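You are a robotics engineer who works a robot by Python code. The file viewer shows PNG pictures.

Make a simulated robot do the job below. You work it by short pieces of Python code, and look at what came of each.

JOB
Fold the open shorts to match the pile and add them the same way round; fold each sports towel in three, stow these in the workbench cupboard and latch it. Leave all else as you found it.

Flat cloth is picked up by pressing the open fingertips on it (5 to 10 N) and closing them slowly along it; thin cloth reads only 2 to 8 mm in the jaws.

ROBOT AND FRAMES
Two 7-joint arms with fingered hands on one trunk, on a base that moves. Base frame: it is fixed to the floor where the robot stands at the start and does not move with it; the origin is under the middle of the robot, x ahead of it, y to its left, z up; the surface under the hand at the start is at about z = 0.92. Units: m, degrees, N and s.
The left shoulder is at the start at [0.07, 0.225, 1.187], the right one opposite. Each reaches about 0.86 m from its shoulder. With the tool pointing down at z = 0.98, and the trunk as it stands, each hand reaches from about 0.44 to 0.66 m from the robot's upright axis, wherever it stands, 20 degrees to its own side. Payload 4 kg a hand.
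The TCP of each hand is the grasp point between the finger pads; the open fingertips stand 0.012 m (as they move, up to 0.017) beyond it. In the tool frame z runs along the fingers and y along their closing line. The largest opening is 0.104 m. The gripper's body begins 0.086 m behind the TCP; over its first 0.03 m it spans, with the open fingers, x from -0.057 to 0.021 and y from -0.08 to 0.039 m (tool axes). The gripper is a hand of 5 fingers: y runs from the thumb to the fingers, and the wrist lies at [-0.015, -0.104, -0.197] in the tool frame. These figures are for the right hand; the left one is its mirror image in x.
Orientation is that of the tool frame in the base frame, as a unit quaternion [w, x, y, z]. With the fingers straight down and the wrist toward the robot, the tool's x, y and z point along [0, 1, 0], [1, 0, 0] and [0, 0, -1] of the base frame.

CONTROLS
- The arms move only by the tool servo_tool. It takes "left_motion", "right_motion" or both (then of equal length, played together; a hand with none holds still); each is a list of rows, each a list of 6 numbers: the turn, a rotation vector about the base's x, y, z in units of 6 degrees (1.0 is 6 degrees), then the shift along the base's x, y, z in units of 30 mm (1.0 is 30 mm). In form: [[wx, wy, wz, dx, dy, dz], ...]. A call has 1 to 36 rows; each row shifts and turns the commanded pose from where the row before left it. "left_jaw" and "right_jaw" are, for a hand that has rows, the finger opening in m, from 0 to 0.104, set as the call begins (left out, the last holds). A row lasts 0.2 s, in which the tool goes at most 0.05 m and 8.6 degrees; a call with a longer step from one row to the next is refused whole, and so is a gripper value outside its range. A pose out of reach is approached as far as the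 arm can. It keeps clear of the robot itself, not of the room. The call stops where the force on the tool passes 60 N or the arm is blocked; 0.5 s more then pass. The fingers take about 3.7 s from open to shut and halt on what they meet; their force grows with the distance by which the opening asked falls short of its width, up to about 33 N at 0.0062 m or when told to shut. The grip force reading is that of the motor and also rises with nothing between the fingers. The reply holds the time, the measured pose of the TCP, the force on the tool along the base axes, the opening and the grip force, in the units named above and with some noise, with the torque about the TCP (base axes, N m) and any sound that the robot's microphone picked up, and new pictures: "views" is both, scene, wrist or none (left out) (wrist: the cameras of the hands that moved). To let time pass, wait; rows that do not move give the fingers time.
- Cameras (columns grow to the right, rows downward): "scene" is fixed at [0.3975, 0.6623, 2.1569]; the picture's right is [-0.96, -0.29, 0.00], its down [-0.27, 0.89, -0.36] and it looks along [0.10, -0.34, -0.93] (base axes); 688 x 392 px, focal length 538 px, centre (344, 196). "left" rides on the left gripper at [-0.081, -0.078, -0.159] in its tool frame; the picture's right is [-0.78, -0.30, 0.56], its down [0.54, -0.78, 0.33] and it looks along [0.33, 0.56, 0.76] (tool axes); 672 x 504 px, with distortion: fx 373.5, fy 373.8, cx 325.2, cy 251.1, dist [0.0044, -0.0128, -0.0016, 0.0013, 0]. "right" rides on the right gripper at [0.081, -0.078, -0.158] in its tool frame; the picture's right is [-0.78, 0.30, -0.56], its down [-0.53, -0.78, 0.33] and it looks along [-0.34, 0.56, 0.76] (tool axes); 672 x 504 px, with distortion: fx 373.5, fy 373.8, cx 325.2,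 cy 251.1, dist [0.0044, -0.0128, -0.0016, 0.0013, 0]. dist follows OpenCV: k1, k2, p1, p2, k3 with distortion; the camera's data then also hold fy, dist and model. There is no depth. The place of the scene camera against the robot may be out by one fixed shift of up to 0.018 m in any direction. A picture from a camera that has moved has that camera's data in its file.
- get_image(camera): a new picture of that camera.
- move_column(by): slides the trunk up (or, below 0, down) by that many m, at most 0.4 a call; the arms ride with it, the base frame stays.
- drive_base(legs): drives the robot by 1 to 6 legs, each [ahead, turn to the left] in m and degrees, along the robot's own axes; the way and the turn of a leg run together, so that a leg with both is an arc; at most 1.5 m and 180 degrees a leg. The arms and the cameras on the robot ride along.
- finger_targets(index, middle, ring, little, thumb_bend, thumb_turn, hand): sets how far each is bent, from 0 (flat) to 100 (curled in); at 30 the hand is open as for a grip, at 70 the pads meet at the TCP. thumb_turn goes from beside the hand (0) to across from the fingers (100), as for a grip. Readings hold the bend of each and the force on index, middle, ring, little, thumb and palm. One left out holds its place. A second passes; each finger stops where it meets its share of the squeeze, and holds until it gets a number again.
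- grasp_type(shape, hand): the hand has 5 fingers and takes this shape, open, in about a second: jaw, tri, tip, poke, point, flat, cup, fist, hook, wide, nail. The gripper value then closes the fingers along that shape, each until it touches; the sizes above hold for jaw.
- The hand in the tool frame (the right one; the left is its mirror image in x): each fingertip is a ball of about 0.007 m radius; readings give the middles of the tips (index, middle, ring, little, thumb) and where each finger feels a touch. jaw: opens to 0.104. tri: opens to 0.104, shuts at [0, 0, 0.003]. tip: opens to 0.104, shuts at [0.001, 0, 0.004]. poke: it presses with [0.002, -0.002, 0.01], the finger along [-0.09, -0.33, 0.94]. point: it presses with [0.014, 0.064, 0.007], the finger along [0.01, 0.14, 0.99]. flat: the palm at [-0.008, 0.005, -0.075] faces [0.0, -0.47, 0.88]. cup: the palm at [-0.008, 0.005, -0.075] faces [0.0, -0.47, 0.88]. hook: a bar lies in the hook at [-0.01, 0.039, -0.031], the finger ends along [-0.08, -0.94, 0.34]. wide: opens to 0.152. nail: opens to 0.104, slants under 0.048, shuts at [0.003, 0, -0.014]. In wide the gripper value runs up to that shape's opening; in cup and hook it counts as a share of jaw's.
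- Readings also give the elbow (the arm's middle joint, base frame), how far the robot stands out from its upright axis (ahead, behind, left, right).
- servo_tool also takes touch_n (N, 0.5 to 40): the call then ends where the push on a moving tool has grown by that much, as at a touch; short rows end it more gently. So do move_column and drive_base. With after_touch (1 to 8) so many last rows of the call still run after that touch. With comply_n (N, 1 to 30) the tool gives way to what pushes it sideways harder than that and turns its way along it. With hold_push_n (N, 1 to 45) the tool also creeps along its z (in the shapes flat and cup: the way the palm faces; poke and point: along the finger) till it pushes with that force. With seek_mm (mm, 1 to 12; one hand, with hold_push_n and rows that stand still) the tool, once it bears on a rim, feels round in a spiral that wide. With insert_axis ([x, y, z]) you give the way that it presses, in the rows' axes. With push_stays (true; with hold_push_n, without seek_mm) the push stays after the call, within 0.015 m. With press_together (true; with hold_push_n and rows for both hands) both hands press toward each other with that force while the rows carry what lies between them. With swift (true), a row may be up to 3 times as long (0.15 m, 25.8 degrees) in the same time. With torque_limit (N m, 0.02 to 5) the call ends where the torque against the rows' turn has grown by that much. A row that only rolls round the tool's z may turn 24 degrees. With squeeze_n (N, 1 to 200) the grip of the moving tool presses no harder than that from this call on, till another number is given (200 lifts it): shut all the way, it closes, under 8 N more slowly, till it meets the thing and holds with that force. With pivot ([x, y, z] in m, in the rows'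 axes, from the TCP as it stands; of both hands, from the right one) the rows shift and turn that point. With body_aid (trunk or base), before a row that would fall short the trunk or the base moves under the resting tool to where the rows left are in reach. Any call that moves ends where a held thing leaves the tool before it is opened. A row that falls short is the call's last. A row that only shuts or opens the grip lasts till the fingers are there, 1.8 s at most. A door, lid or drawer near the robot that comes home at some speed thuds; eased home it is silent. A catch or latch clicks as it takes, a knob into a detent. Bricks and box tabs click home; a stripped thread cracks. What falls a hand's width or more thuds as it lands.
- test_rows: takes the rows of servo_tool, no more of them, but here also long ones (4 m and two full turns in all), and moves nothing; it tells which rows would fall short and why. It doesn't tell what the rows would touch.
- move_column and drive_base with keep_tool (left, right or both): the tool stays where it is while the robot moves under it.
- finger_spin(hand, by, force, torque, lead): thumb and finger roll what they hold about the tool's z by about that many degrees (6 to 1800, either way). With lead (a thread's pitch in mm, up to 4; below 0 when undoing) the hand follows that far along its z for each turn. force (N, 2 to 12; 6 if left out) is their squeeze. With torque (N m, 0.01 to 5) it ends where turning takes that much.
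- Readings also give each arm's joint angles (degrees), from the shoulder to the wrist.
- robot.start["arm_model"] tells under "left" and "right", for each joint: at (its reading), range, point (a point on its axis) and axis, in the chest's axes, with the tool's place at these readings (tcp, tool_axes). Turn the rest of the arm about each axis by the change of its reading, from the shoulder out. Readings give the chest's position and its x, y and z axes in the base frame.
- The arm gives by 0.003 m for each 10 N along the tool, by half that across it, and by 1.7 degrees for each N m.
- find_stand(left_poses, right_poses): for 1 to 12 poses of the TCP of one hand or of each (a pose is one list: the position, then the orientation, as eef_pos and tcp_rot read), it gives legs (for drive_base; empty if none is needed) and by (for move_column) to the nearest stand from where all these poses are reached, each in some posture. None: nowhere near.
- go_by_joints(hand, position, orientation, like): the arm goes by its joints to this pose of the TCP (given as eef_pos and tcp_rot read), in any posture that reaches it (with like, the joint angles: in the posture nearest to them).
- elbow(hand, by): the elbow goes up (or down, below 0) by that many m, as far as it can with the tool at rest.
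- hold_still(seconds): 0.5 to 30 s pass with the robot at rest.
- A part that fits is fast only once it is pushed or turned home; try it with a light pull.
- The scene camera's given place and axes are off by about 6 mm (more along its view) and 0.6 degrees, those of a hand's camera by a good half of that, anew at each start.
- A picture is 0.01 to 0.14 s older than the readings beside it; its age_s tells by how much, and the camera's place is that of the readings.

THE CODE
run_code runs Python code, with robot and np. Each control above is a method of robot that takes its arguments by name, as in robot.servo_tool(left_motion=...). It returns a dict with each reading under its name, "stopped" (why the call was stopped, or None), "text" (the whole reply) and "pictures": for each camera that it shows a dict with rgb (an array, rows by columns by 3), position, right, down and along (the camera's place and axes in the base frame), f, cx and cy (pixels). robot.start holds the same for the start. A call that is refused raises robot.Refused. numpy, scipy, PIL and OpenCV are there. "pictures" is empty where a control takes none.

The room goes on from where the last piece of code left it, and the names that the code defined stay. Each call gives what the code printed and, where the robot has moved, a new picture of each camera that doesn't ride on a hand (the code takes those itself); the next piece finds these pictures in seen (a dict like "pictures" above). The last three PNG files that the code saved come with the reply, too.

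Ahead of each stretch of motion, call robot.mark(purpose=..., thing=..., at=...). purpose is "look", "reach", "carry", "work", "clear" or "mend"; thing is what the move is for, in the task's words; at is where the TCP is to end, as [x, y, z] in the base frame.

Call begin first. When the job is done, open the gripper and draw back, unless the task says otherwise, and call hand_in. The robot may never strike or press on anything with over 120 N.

Request:
begin()

```text
The code runs in /workdir/runs/start0.
time: 0.0
left_eef_pos: [0.5063, 0.311, 1.1434]
left_tcp_rot: [0.0, 0.707, 0.707, 0.0]
left_contact_force: [0.0, 0.0, 0.0]
left_ft_torque: [0.0, 0.0, 0.0]
left_opening: 0.1036
left_finger_force: 0.1
left_shape: jaw
left_bend: [30.0, 30.0, 30.0, 30.0, 30.0, 97.0]
left_finger forces: [0.0, 0.0, 0.0, 0.0, 0.0, 0.0]
left_fingertips: [[-0.0058, 0.0583, 0.0022], [0.0102, 0.0586, 0.0042], [0.0276, 0.0596, -0.0002], [0.0435, 0.0571, -0.0197], [-0.0003, -0.059, 0.0023]]
left_joint angles: [76.9, 63.6, -43.4, 114.7, 71.6, -97.9, 41.1]
left_elbow: [0.228, 0.514, 1.165]
right_eef_pos: [0.52, -0.0985, 1.1089]
right_tcp_rot: [-0.001, 0.707, 0.707, -0.001]
right_contact_force: [0.0, 0.0, 0.0]
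right_ft_torque: [0.0, 0.0, 0.0]
right_opening: 0.1036
right_finger_force: 0.0
right_shape: jaw
right_bend: [30.0, 30.0, 30.0, 30.0, 30.0, 97.0]
right_finger forces: [0.0, 0.1, 0.1, 0.0, 0.0, 0.0]
right_fingertips: [[0.0057, 0.0576, 0.0032], [-0.0106, 0.0588, 0.0041], [-0.0278, 0.0586, 0.0002], [-0.043, 0.0567, -0.019], [-0.0001, -0.0594, 0.0023]]
right_joint angles: [88.7, 34.0, -65.8, 114.1, -118.6, 102.5, -109.8]
right_elbow: [0.354, -0.394, 1.188]
trunk travel left (down, up): [-0.682, 0.258]
robot x, y, heading: [-0.0005, -0.0032, -0.1]
stands out: [0.6, 0.27, 0.59, 0.47]
chest position: [0.0002, 0.0001, 1.1868]
chest axes: [[1.0, 0.0, -0.0002], [0.0, 1.0, -0.0001], [0.0002, 0.0001, 1.0]]
at 0 s; pictures: scene
```

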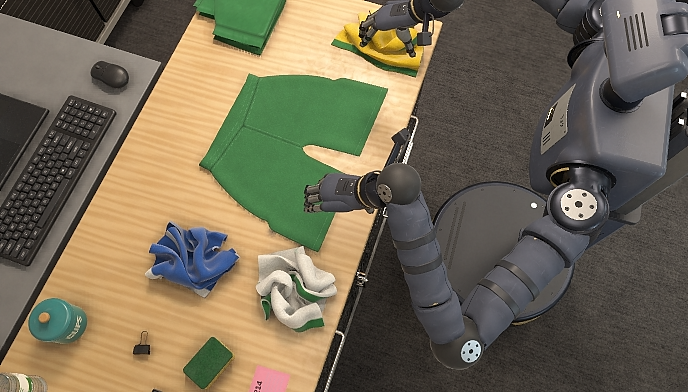

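```python
from PIL import Image
import json
print({k:(v if k not in('pictures',) else list(v.keys())) for k,v in robot.start.items() if k!='text'})
def sv(p,name,scale=1):
    im=Image.fromarray(p['rgb'])
    if scale!=1: im=im.resize((int(im.width*scale),int(im.height*scale)),Image.LANCZOS)
    im.save(name)
P={}
for c in ['scene','left','right']:
    r=robot.get_image(camera=c); P[c]=r['pictures'][c]
    print(c,{k:v for k,v in P[c].items() if k!='rgb'})
sv(P['scene'],'s.png',2); sv(P['left'],'l.png',1.5); sv(P['right'],'r.png',1.5)
```

```text
{'stopped': None, 'time': 0.0, 'left_eef_pos': [0.5063, 0.311, 1.1434], 'left_tcp_rot': [0.0, 0.707, 0.707, 0.0], 'left_contact_force': [0.0, 0.0, 0.0], 'left_ft_torque': [0.0, 0.0, 0.0], 'left_opening': 0.1036, 'left_finger_force': 0.1, 'left_shape': 'jaw', 'left_bend': [30.0, 30.0, 30.0, 30.0, 30.0, 97.0], 'left_finger forces': [0.0, 0.0, 0.0, 0.0, 0.0, 0.0], 'left_fingertips': [[-0.0058, 0.0583, 0.0022], [0.0102, 0.0586, 0.0042], [0.0276, 0.0596, -0.0002], [0.0435, 0.0571, -0.0197], [-0.0003, -0.059, 0.0023]], 'left_joint angles': [76.9, 63.6, -43.4, 114.7, 71.6, -97.9, 41.1], 'left_elbow': [0.228, 0.514, 1.165], 'right_eef_pos': [0.52, -0.0985, 1.1089], 'right_tcp_rot': [-0.001, 0.707, 0.707, -0.001], 'right_contact_force': [0.0, 0.0, 0.0], 'right_ft_torque': [0.0, 0.0, 0.0], 'right_opening': 0.1036, 'right_finger_force': 0.0, 'right_shape': 'jaw', 'right_bend': [30.0, 30.0, 30.0, 30.0, 30.0, 97.0], 'right_finger forces': [0.0, 0.1, 0.1, 0.0, 0.0, 0.0], 'right_fingertips': [[0.0057, 0.0576, 0.0032], [-0.0106, 0.0588, 0.0041], [-0.0278, 0.0586, 0.0002], [-0.043, 0.0567, -0.019], [-0.0001, -0.0594, 0.0023]], 'right_joint angles': [88.7, 34.0, -65.8, 114.1, -118.6, 102.5, -109.8], 'right_elbow': [0.354, -0.394, 1.188], 'trunk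 travel left (down, up)': [-0.682, 0.258], 'robot x, y, heading': [-0.0005, -0.0032, -0.1], 'stands out': [0.6, 0.27, 0.59, 0.47], 'chest position': [0.0002, 0.0001, 1.1868], 'chest axes': [[1.0, 0.0, -0.0002], [0.0, 1.0, -0.0001], [0.0002, 0.0001, 1.0]], 'pictures': ['scene', 'right', 'left'], 'arm_model': {'left': {'at': [76.87, 63.56, -43.37, 114.67, 71.64, -97.89, 41.14], 'range': [[-66.0, 170.0], [-23.0, 147.0], [-147.0, 147.0], [2.0, 144.0], [-164.0, 164.0], [-115.0, 115.0], [-172.0, 172.0]], 'point': [[0.0698, 0.1549, 0.0001], [0.0698, 0.2249, 0.0001], [0.1127, 0.3135, -0.0099], [0.2282, 0.5143, -0.0219], [0.2933, 0.4633, 0.0365], [0.4015, 0.326, 0.1542], [0.4346, 0.3259, 0.1103]], 'axis': [[0.0, -1.0, -0.0001], [0.227, -0.0001, 0.9739], [-0.4337, -0.8954, 0.101], [0.478, -0.3237, -0.8165], [-0.5131, 0.6516, -0.5587], [-0.526, -0.7531, -0.3953], [-0.6014, 0.0007, 0.7989]], 'slides': [False, False, False, False, False, False, False], 'tcp': [0.5058, 0.3108, -0.0431], 'tool_axes': [[0.0005, 1.0, -0.0005], [1.0, -0.0005, -0.0005], [-0.0005, -0.0005, -1.0]]}, 'right': {'at': [88.67, 33.95, -65.81, 114.05, -118.55, 102.47, -109.85], 'range': [[-66.0, 170.0], [-23.0, 147.0], [-147.0, 147.0], [2.0, 144.0], [-164.0, 164.0], [-115.0, 115.0], [-172.0, 172.0]], 'point': [[0.0698, -0.1551, 0.0001], [0.0698, -0.2251, 0.0001], [0.1519, -0.2804, -0.0018], [0.3538, -0.3943, 0.0017], [0.3867, -0.3072, 0.0414], [0.4153, -0.1136, 0.1197], [0.4483, -0.1136, 0.0758]], 'axis': [[0.0, -1.0, -0.0001], [-0.023, 0.0001, -0.9997], [0.8293, -0.5585, -0.0191], [-0.2079, -0.34, 0.9172], [0.1358, 0.9185, 0.3713], [-0.7515, 0.3397, -0.5656], [0.6011, -0.0008, -0.7992]], 'slides': [False, False, False, False, False, False, False], 'tcp': [0.5195, -0.0988, -0.0776], 'tool_axes': [[0.0007, 1.0, -0.0005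], [1.0, -0.0007, -0.0009], [-0.0009, -0.0005, -1.0]]}}}
scene {'position': array([0.3975, 0.6623, 2.1569]), 'right': array([-0.957, -0.29 ,  0.   ]), 'down': array([-0.2705,  0.8928, -0.3602]), 'along': array([ 0.1045, -0.3448, -0.9329]), 'f': 538.5, 'cx': 344.0, 'cy': 196.0, 'age_s': 0.076}
left {'position': array([0.4269, 0.2312, 1.3026]), 'right': array([-0.2954, -0.777 , -0.5558]), 'down': array([-0.7768,  0.534 , -0.3337]), 'along': array([ 0.5561,  0.3332, -0.7614]), 'f': 373.5, 'cx': 325.2, 'cy': 251.1, 'fy': 373.8, 'dist': array([ 0.0044, -0.0128, -0.0016,  0.0013,  0.    ]), 'model': 'radial', 'age_s': 0.018}
right {'position': array([ 0.4422, -0.0157,  1.2667]), 'right': array([ 0.296 , -0.7753,  0.5578]), 'down': array([-0.7768, -0.5353, -0.3318]), 'along': array([ 0.5559, -0.3351, -0.7607]), 'f': 373.5, 'cx': 325.2, 'cy': 251.1, 'fy': 373.8, 'dist': array([ 0.0044, -0.0128, -0.0016,  0.0013,  0.    ]), 'model': 'radial', 'age_s': 0.017}
at 0 s; pictures: s.png, l.png, r.png
```

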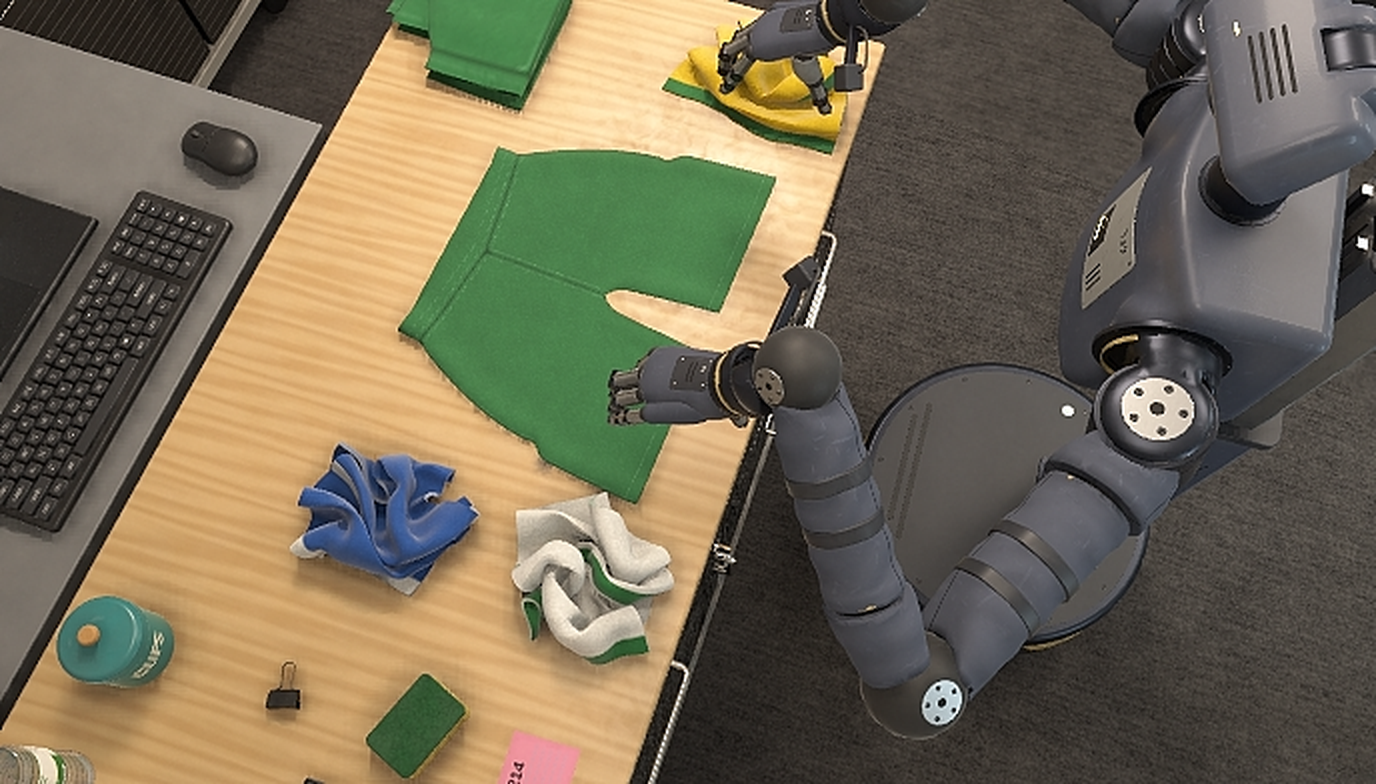

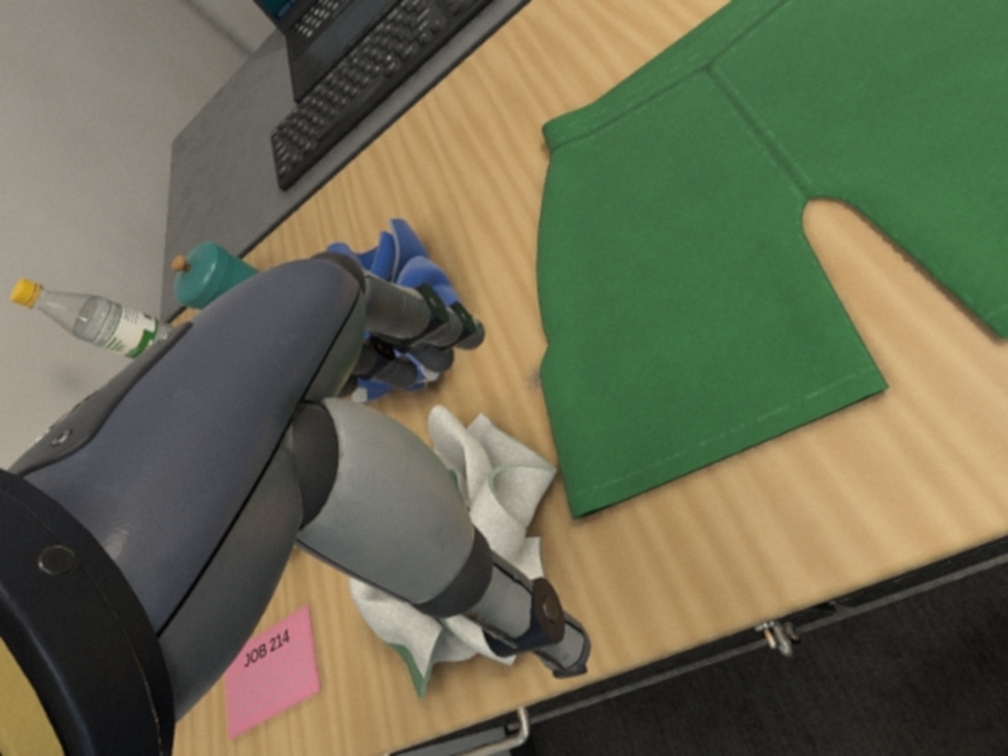

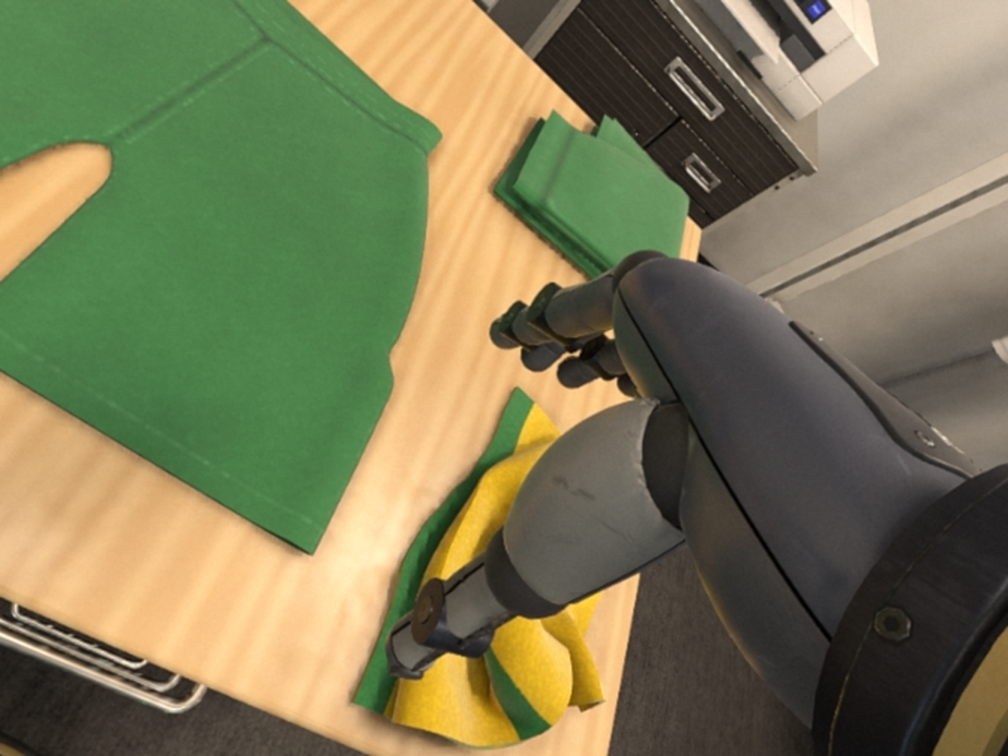

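```python
import cv2
from scipy.spatial.transform import Rotation as Rot
def proj(p,X):
    X=np.asarray(X,float); d=X-p['position']
    x=d@p['right']; y=d@p['down']; z=d@p['along']
    zz=np.where(z>1e-3,z,np.nan)
    a=x/zz; b=y/zz
    if 'dist' in p:
        k1,k2,p1,p2,k3=p['dist']; r2=a*a+b*b
        r2=np.where(r2>3,np.nan,r2)
        s=1+k1*r2+k2*r2*r2+k3*r2**3
        a,b=a*s+2*p1*a*b+p2*(r2+2*a*a), b*s+p1*(r2+2*b*b)+2*p2*a*b
    return np.stack([p['cx']+p['f']*a,p['cy']+p.get('fy',p['f'])*b],-1)
def ray(p,u,v):
    a=(u-p['cx'])/p['f']; b=(v-p['cy'])/p.get('fy',p['f'])
    if 'dist' in p:
        K=np.array([[p['f'],0,p['cx']],[0,p['fy'],p['cy']],[0,0,1]])
        a,b=cv2.undistortPoints(np.array([[[u,v]]],float),K,np.array(p['dist']))[0,0]
    d=a*p['right']+b*p['down']+p['along']; return d/np.linalg.norm(d)
def hit(p,u,v,z=0.92):
    d=ray(p,u,v); return p['position']+d*(z-p['position'][2])/d[2]
def tri(obs):
    A=np.zeros((3,3)); b=np.zeros(3)
    for p,u,v in obs:
        d=ray(p,u,v); M=np.eye(3)-np.outer(d,d); A+=M; b+=M@p['position']
    X=np.linalg.solve(A,b)
    return X,[float(np.linalg.norm(np.cross(X-p['position'],ray(p,u,v)))) for p,u,v in obs]
def top(p,x0=0.25,x1=1.05,y0=-0.6,y1=0.9,z=0.92,res=0.001,grid=0.1,name=None):
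    # picture up = +x, left = +y
    xs=np.arange(x1,x0,-res); ys=np.arange(y1,y0,-res)
    Y,X=np.meshgrid(ys,xs)
    uv=proj(p,np.stack([X,Y,np.full_like(X,z)],-1)); uv=np.nan_to_num(uv,nan=-10).astype(np.float32)
    im=cv2.remap(p['rgb'],uv[...,0],uv[...,1],cv2.INTER_CUBIC).copy()
    if grid:
        ov=im.copy()
        for gx in np.arange(np.ceil(x0/grid-1e-6)*grid,x1,grid):
            r=int(round((x1-gx)/res)); cv2.line(ov,(0,r),(im.shape[1],r),(255,255,255),1)
        for gy in np.arange(np.ceil(y0/grid-1e-6)*grid,y1,grid):
            c=int(round((y1-gy)/res)); cv2.line(ov,(c,0),(c,im.shape[0]),(255,255,255),1)
        im=cv2.addWeighted(ov,0.35,im,0.65,0)
        for gx in np.arange(np.ceil(x0/grid-1e-6)*grid,x1,grid):
            r=int(round((x1-gx)/res)); cv2.putText(im,'%.2f'%gx,(2,r-2),0,0.45,(255,0,0),1)
        for gy in np.arange(np.ceil(y0/grid-1e-6)*grid,y1,grid):
            c=int(round((y1-gy)/res)); cv2.putText(im,'%.2f'%gy,(c+2,12),0,0.45,(255,0,0),1)
    if name: Image.fromarray(im).save(name)
    return im
P0=dict(P)
top(P['scene'],name='ts.png',y0=-0.55,y1=1.0);top(P['left'],name='tl.png',y0=-0.3,y1=1.1);top(P['right'],name='tr.png',y0=-0.7,y1=0.4);
```

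```text
at 0 s; pictures: ts.png, tl.png, tr.png
```

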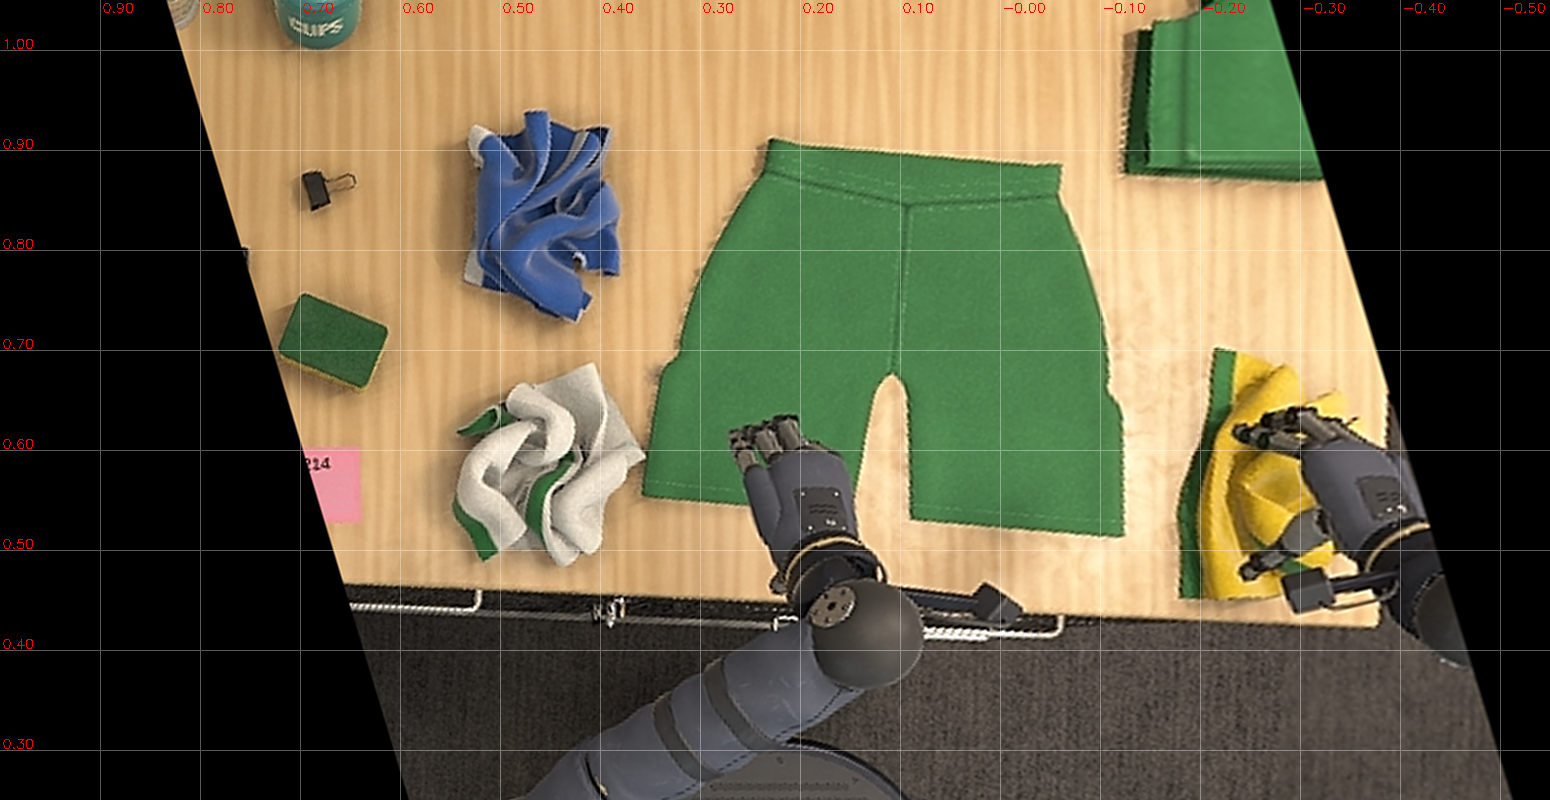

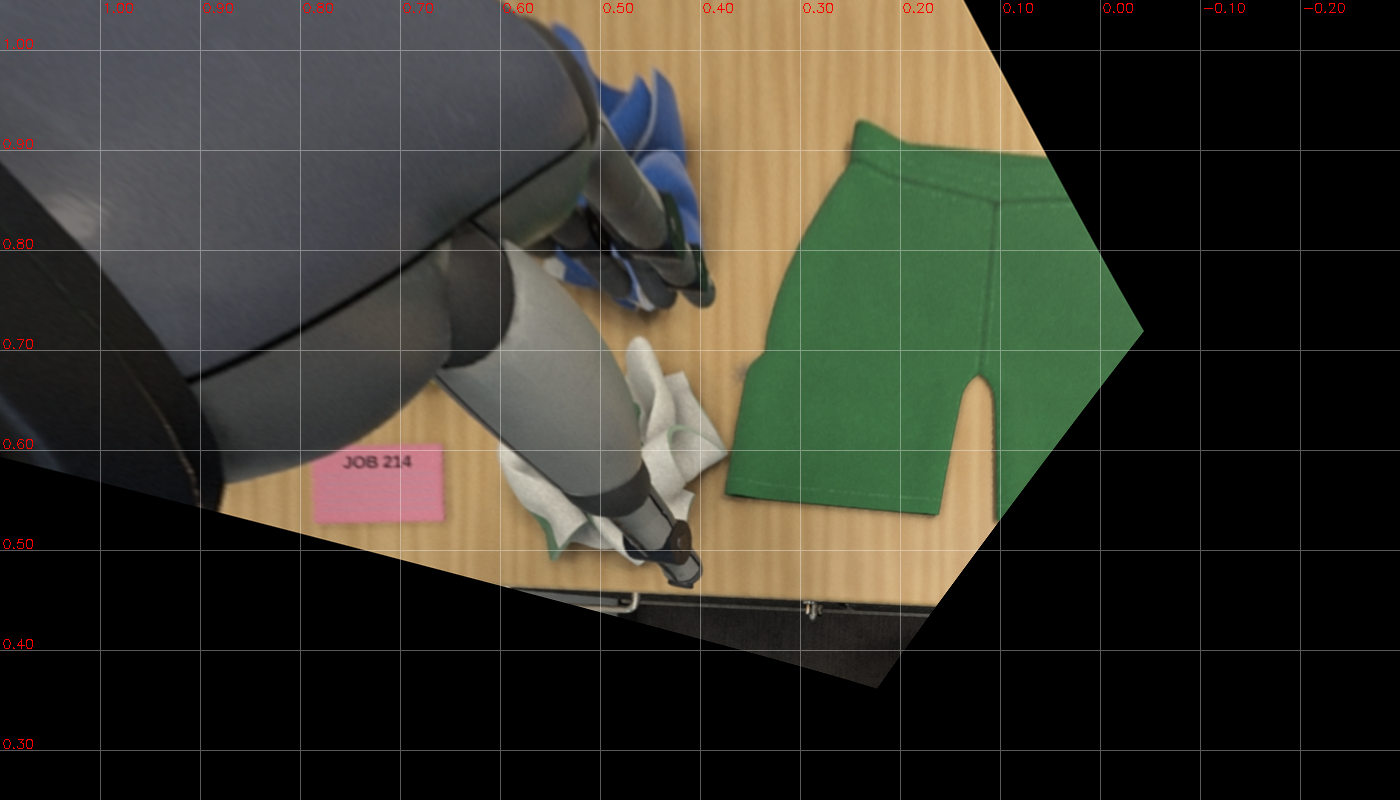

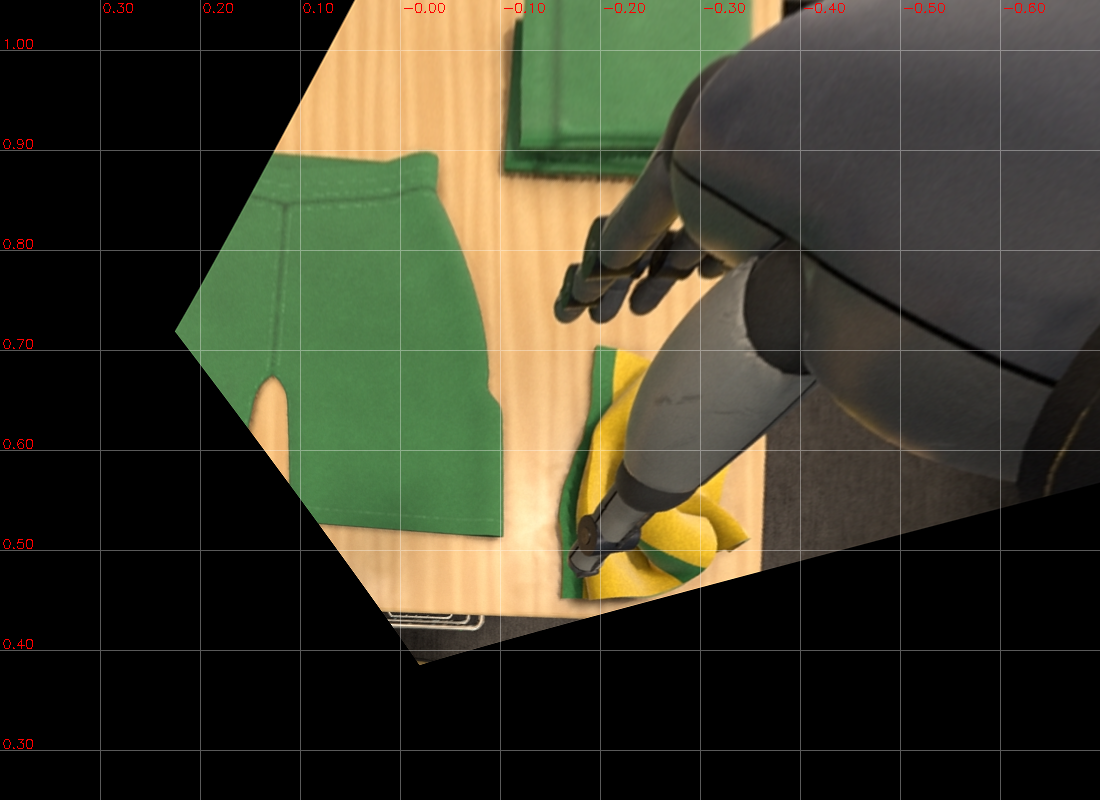

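```python
def crop(p,u0,v0,u1,v1,s,name):
    im=Image.fromarray(p['rgb']).crop((u0,v0,u1,v1)); im=im.resize((int(im.width*s),int(im.height*s)),Image.BICUBIC); im.save(name)
def avg(c,n=6):
    ps=[robot.get_image(camera=c)['pictures'][c] for i in range(n)]
    p=dict(ps[-1]); p['rgb']=np.mean([q['rgb'] for q in ps],0).astype(np.uint8); return p
P={c:avg(c) for c in ['scene','left','right']}
P0=dict(P)
crop(P['right'],310,55,490,205,7,'a.png')
crop(P['scene'],180,0,310,70,9,'b.png')
top(P['right'],x0=0.8,x1=1.3,y0=-0.5,y1=0.0,z=0.945,res=0.0005,name='c.png');
```

```text
at 0 s; pictures: a.png, b.png, c.png
```

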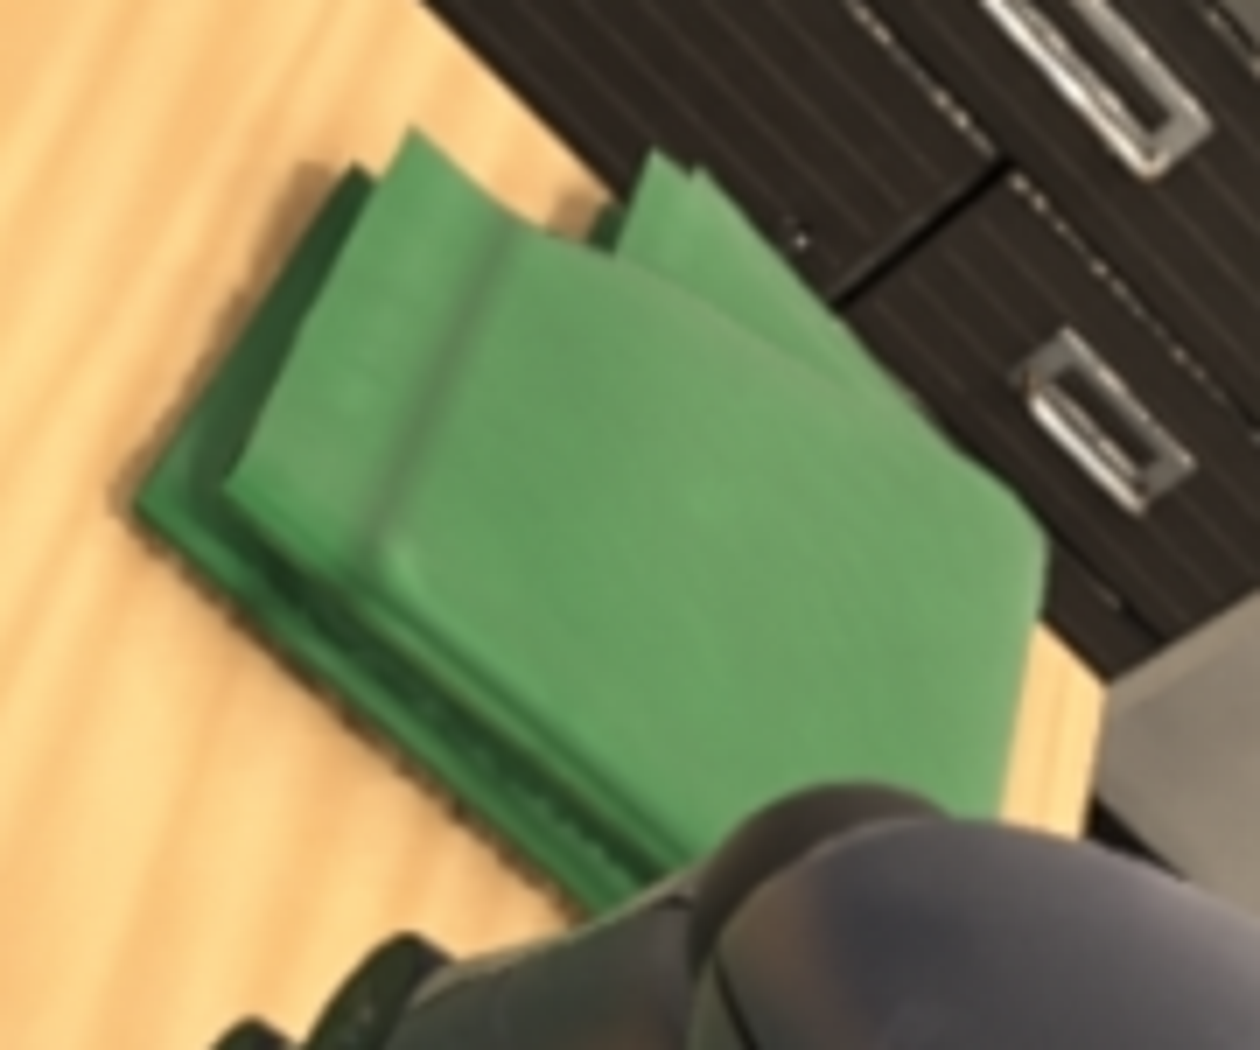

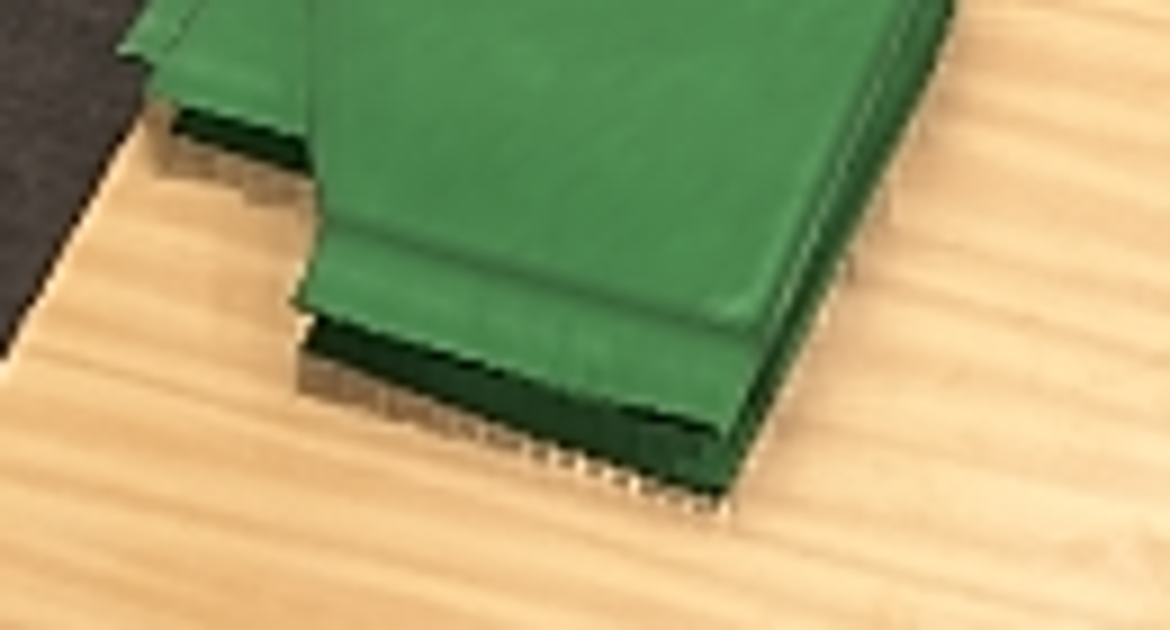

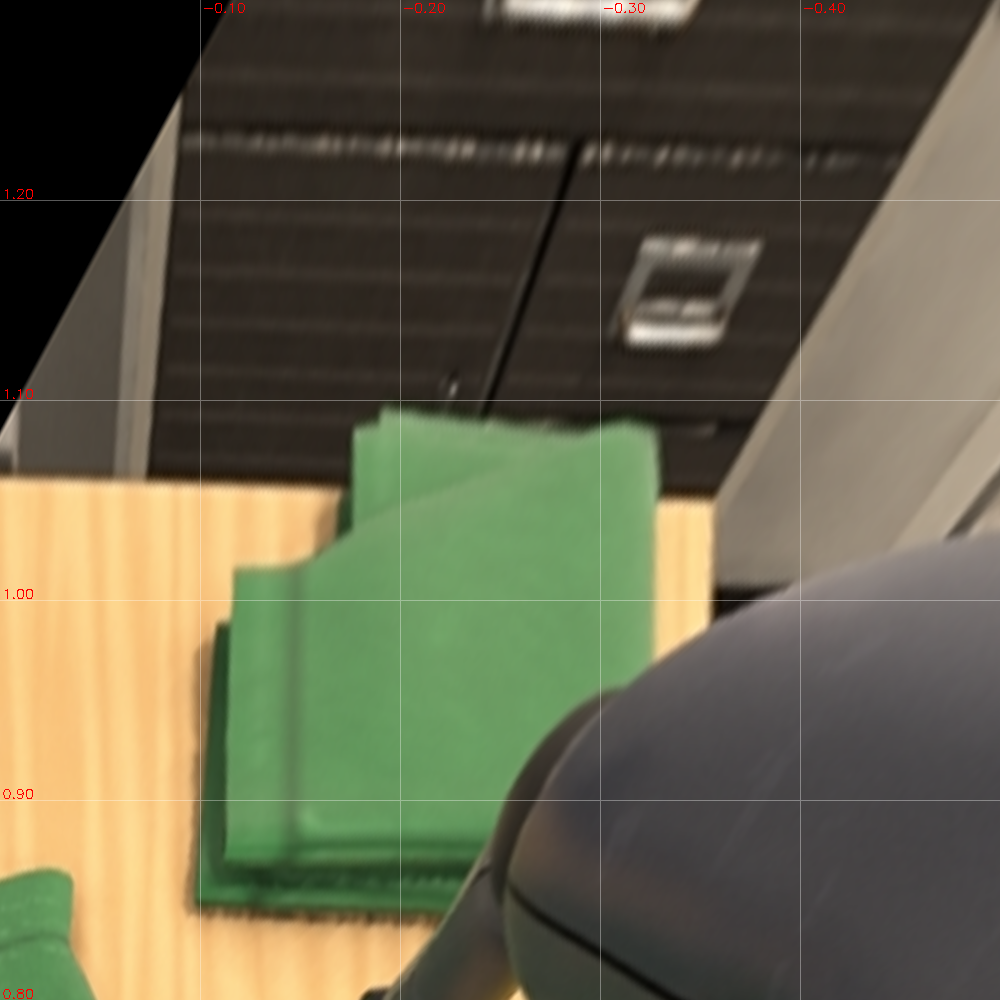

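```python
crop(P['scene'],300,90,450,392,4,'a.png')
crop(P['left'],250,340,672,504,3,'b.png')
crop(P['scene'],130,200,360,350,6,'c.png')
```

```text
at 0 s; pictures: a.png, b.png, c.png
```

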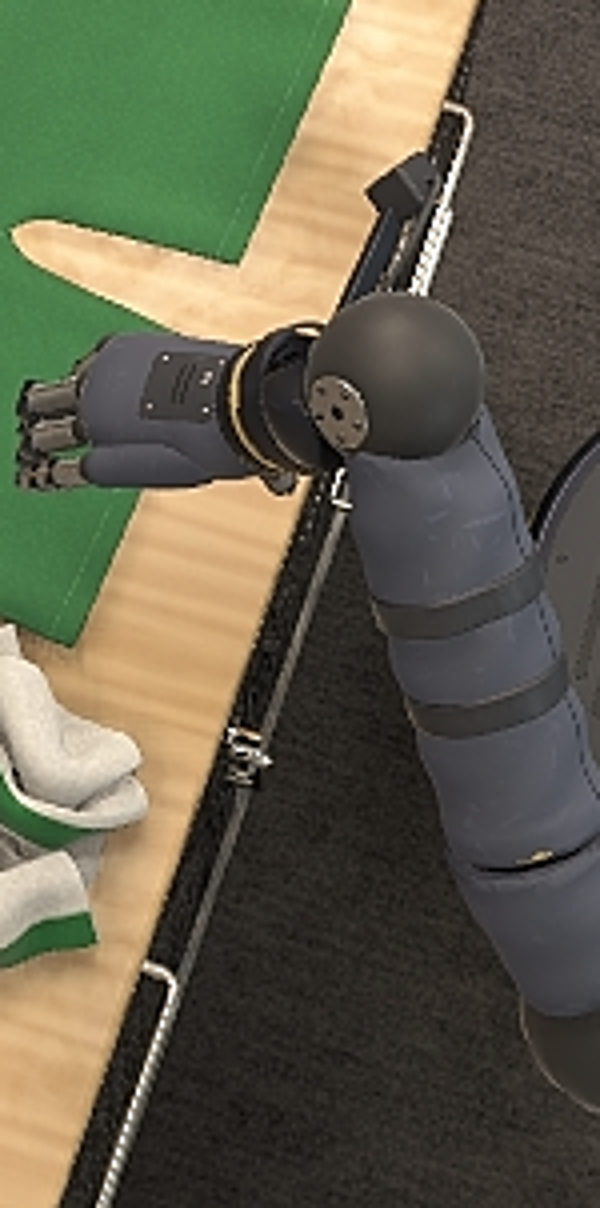

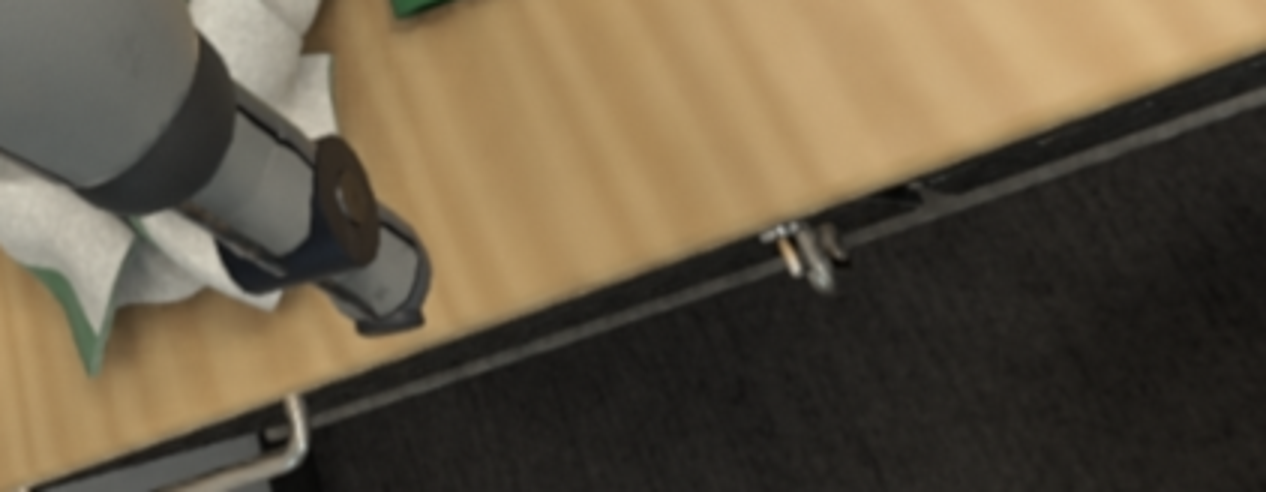

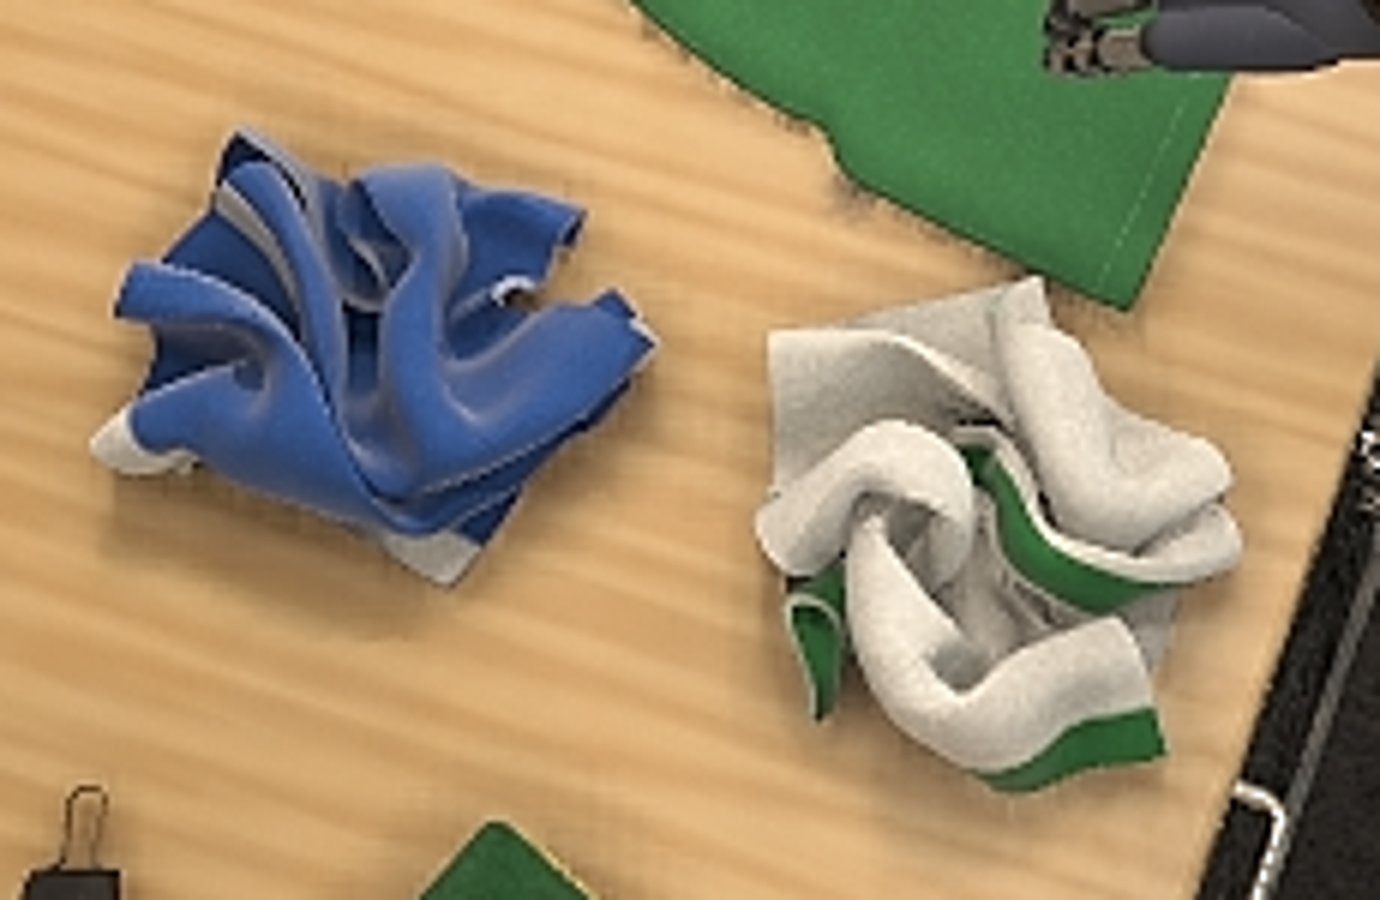

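```python
def mosaic(items,name,s=6):
    ims=[]
    for p,u,v,h in items:
        im=Image.fromarray(p['rgb']).crop((u-h,v-h,u+h,v+h)).resize((2*h*s,2*h*s),Image.BICUBIC); ims.append(np.array(im))
    Image.fromarray(np.hstack(ims)).save(name)
mosaic([(P['left'],385,335,40),(P['left'],370,90,40),(P['left'],360,240,40)],'a.png')
mosaic([(P['right'],200,355,40),(P['right'],285,90,40),(P['right'],262,245,40)],'b.png')
print(tri([(P['left'],815/1.5,197/1.5),(P['right'],107/1.5,146/1.5)]))
print(tri([(P['left'],709/1.5,67/1.5),(P['right'],269/1.5,40/1.5)]))
AM=robot.start['arm_model']
def fk(side,q):
    m=AM[side]; pts=[np.array(p) for p in m['point']]; 
    R=np.eye(3); t=np.zeros(3); out=[]; axs=[]
    for i in range(7):
        p=R@pts[i]+t; a=R@np.array(m['axis'][i]); a/=np.linalg.norm(a)
        out.append(p); axs.append(a)
        Ri=Rot.from_rotvec(a*np.radians(q[i]-m['at'][i])).as_matrix()
        R=Ri@R; t=Ri@(t-p)+p
    tcp=R@np.array(m['tcp'])+t; T=R@np.array(m['tool_axes']).T
    return tcp,T,np.array(out),np.array(axs)
for s in ['left','right']:
    tcp,T,o,a=fk(s,AM[s]['at']); print(np.linalg.norm(o[3]-o[1]),np.linalg.norm(o[5]-o[3]),T.T@(o[5]-tcp))
    tcp,T,o,a=fk(s,[0,0,0,0,0,0,0]); print(tcp.round(3),T.round(2),o.round(3),a.round(2))
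```

```text
(array([0.66566598, 0.12181603, 0.93309891]), [0.00012595474589414675, 0.00012595474589446133])
(array([0.82883177, 0.10778929, 0.93370179]), [9.408093837687881e-05, 9.408093837694389e-05])
0.3306462157654311 0.31064608479747496 [ 0.0150492  -0.10440625 -0.19725545]
[ 0.035  0.21  -0.86 ] [[ 0.   0.8 -0.6]
 [ 1.  -0.   0. ]
 [-0.  -0.6 -0.8]] [[ 0.07   0.155  0.   ]
 [ 0.07   0.225  0.   ]
 [ 0.07   0.225 -0.099]
 [ 0.09   0.225 -0.33 ]
 [ 0.07   0.225 -0.429]
 [ 0.07   0.225 -0.64 ]
 [ 0.07   0.225 -0.695]] [[ 0. -1. -0.]
 [ 1. -0.  0.]
 [-0. -0.  1.]
 [ 0. -1.  0.]
 [-0.  0.  1.]
 [-0. -1.  0.]
 [-0.  0.  1.]]
0.3305861461102083 0.3106424632918043 [-0.01497159 -0.10436721 -0.19719882]
[ 0.034 -0.21  -0.86 ] [[ 0.   0.8 -0.6]
 [ 1.  -0.  -0. ]
 [-0.  -0.6 -0.8]] [[ 0.07  -0.155  0.   ]
 [ 0.07  -0.225  0.   ]
 [ 0.07  -0.225 -0.099]
 [ 0.09  -0.225 -0.33 ]
 [ 0.07  -0.225 -0.429]
 [ 0.07  -0.225 -0.64 ]
 [ 0.07  -0.225 -0.695]] [[ 0. -1. -0.]
 [-1.  0. -0.]
 [ 0.  0. -1.]
 [-0. -1. -0.]
 [ 0. -0. -1.]
 [ 0. -1.  0.]
 [ 0. -0. -1.]]
at 0 s; pictures: a.png, b.png
```

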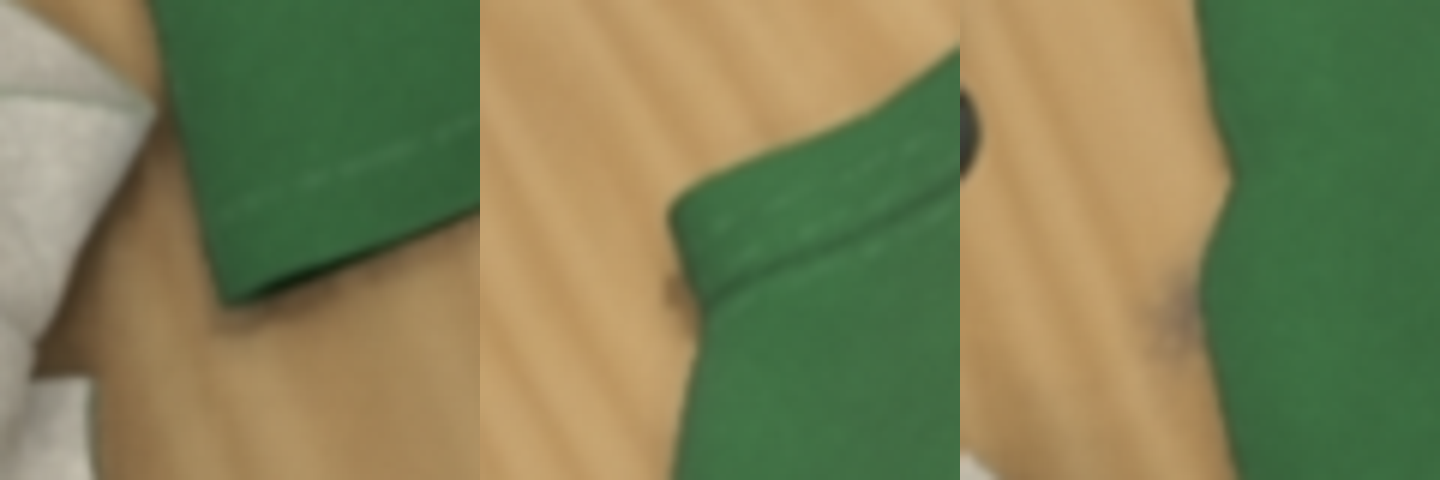

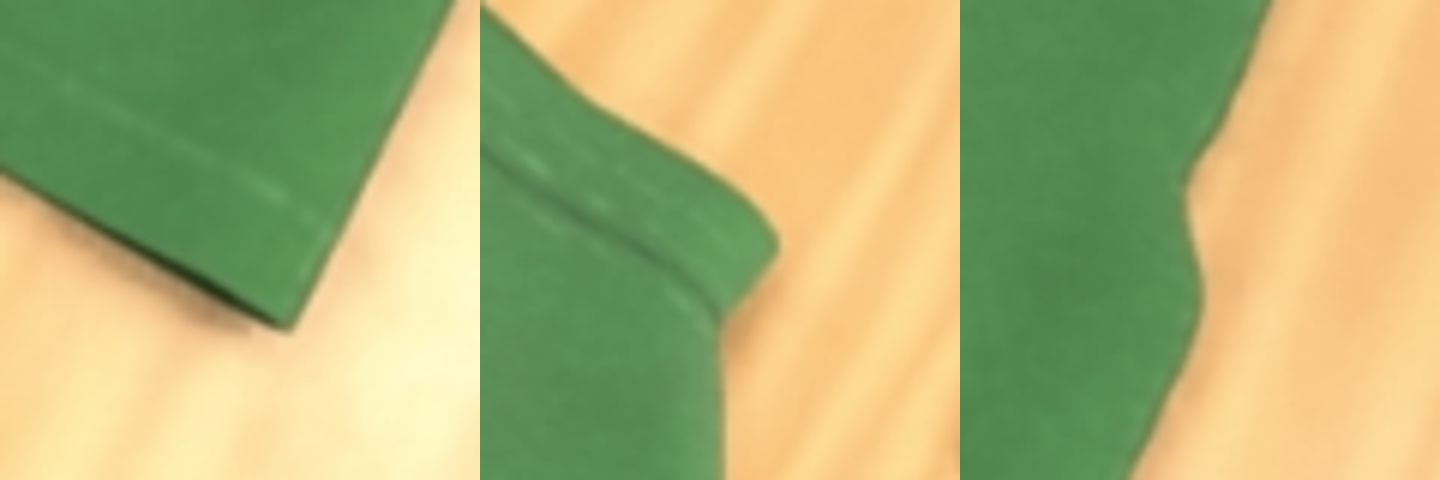

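```python
L=P['left'];Rr=P['right'];S=P['scene']
for n,p,u,v in [('hemL out',L,383,345),('hemL in',L,591,258),('waistL',L,362,85),('hemR out',Rr,208,370),('waistR',Rr,294,90),('notchL',L,365,229),('notchR',Rr,259,237)]:
    print(n,hit(p,u,v,0.928).round(3))
for n,u,v in [('hemL out',319.5,251),('hemR out',387.5,88.5),('hemR in',360,155),('waistL',199.5,165),('waistR',249,73.5),('crotch',302.5,147),('yoke',244,126)]:
    print('scene',n,hit(S,u,v,0.928).round(3))
top(Rr,x0=0.3,x1=3.0,y0=-2.5,y1=0.3,z=0.0,res=0.003,grid=0.2,name='a.png')
crop(Rr,400,100,672,504,2.5,'b.png')
```

```text
hemL out [0.554 0.371 0.928]
hemL in [0.534 0.164 0.928]
waistL [0.916 0.243 0.928]
hemR out [ 0.512 -0.101  0.928]
waistR [ 0.883 -0.036  0.928]
notchL [0.694 0.334 0.928]
notchR [ 0.655 -0.087  0.928]
scene hemL out [0.55  0.358 0.928]
scene hemR out [ 0.513 -0.118  0.928]
scene hemR in [0.529 0.09  0.928]
scene waistL [0.905 0.233 0.928]
scene waistR [ 0.881 -0.055  0.928]
scene crotch [0.674 0.111 0.928]
scene yoke [0.838 0.098 0.928]
at 0 s; pictures: a.png, b.png
```

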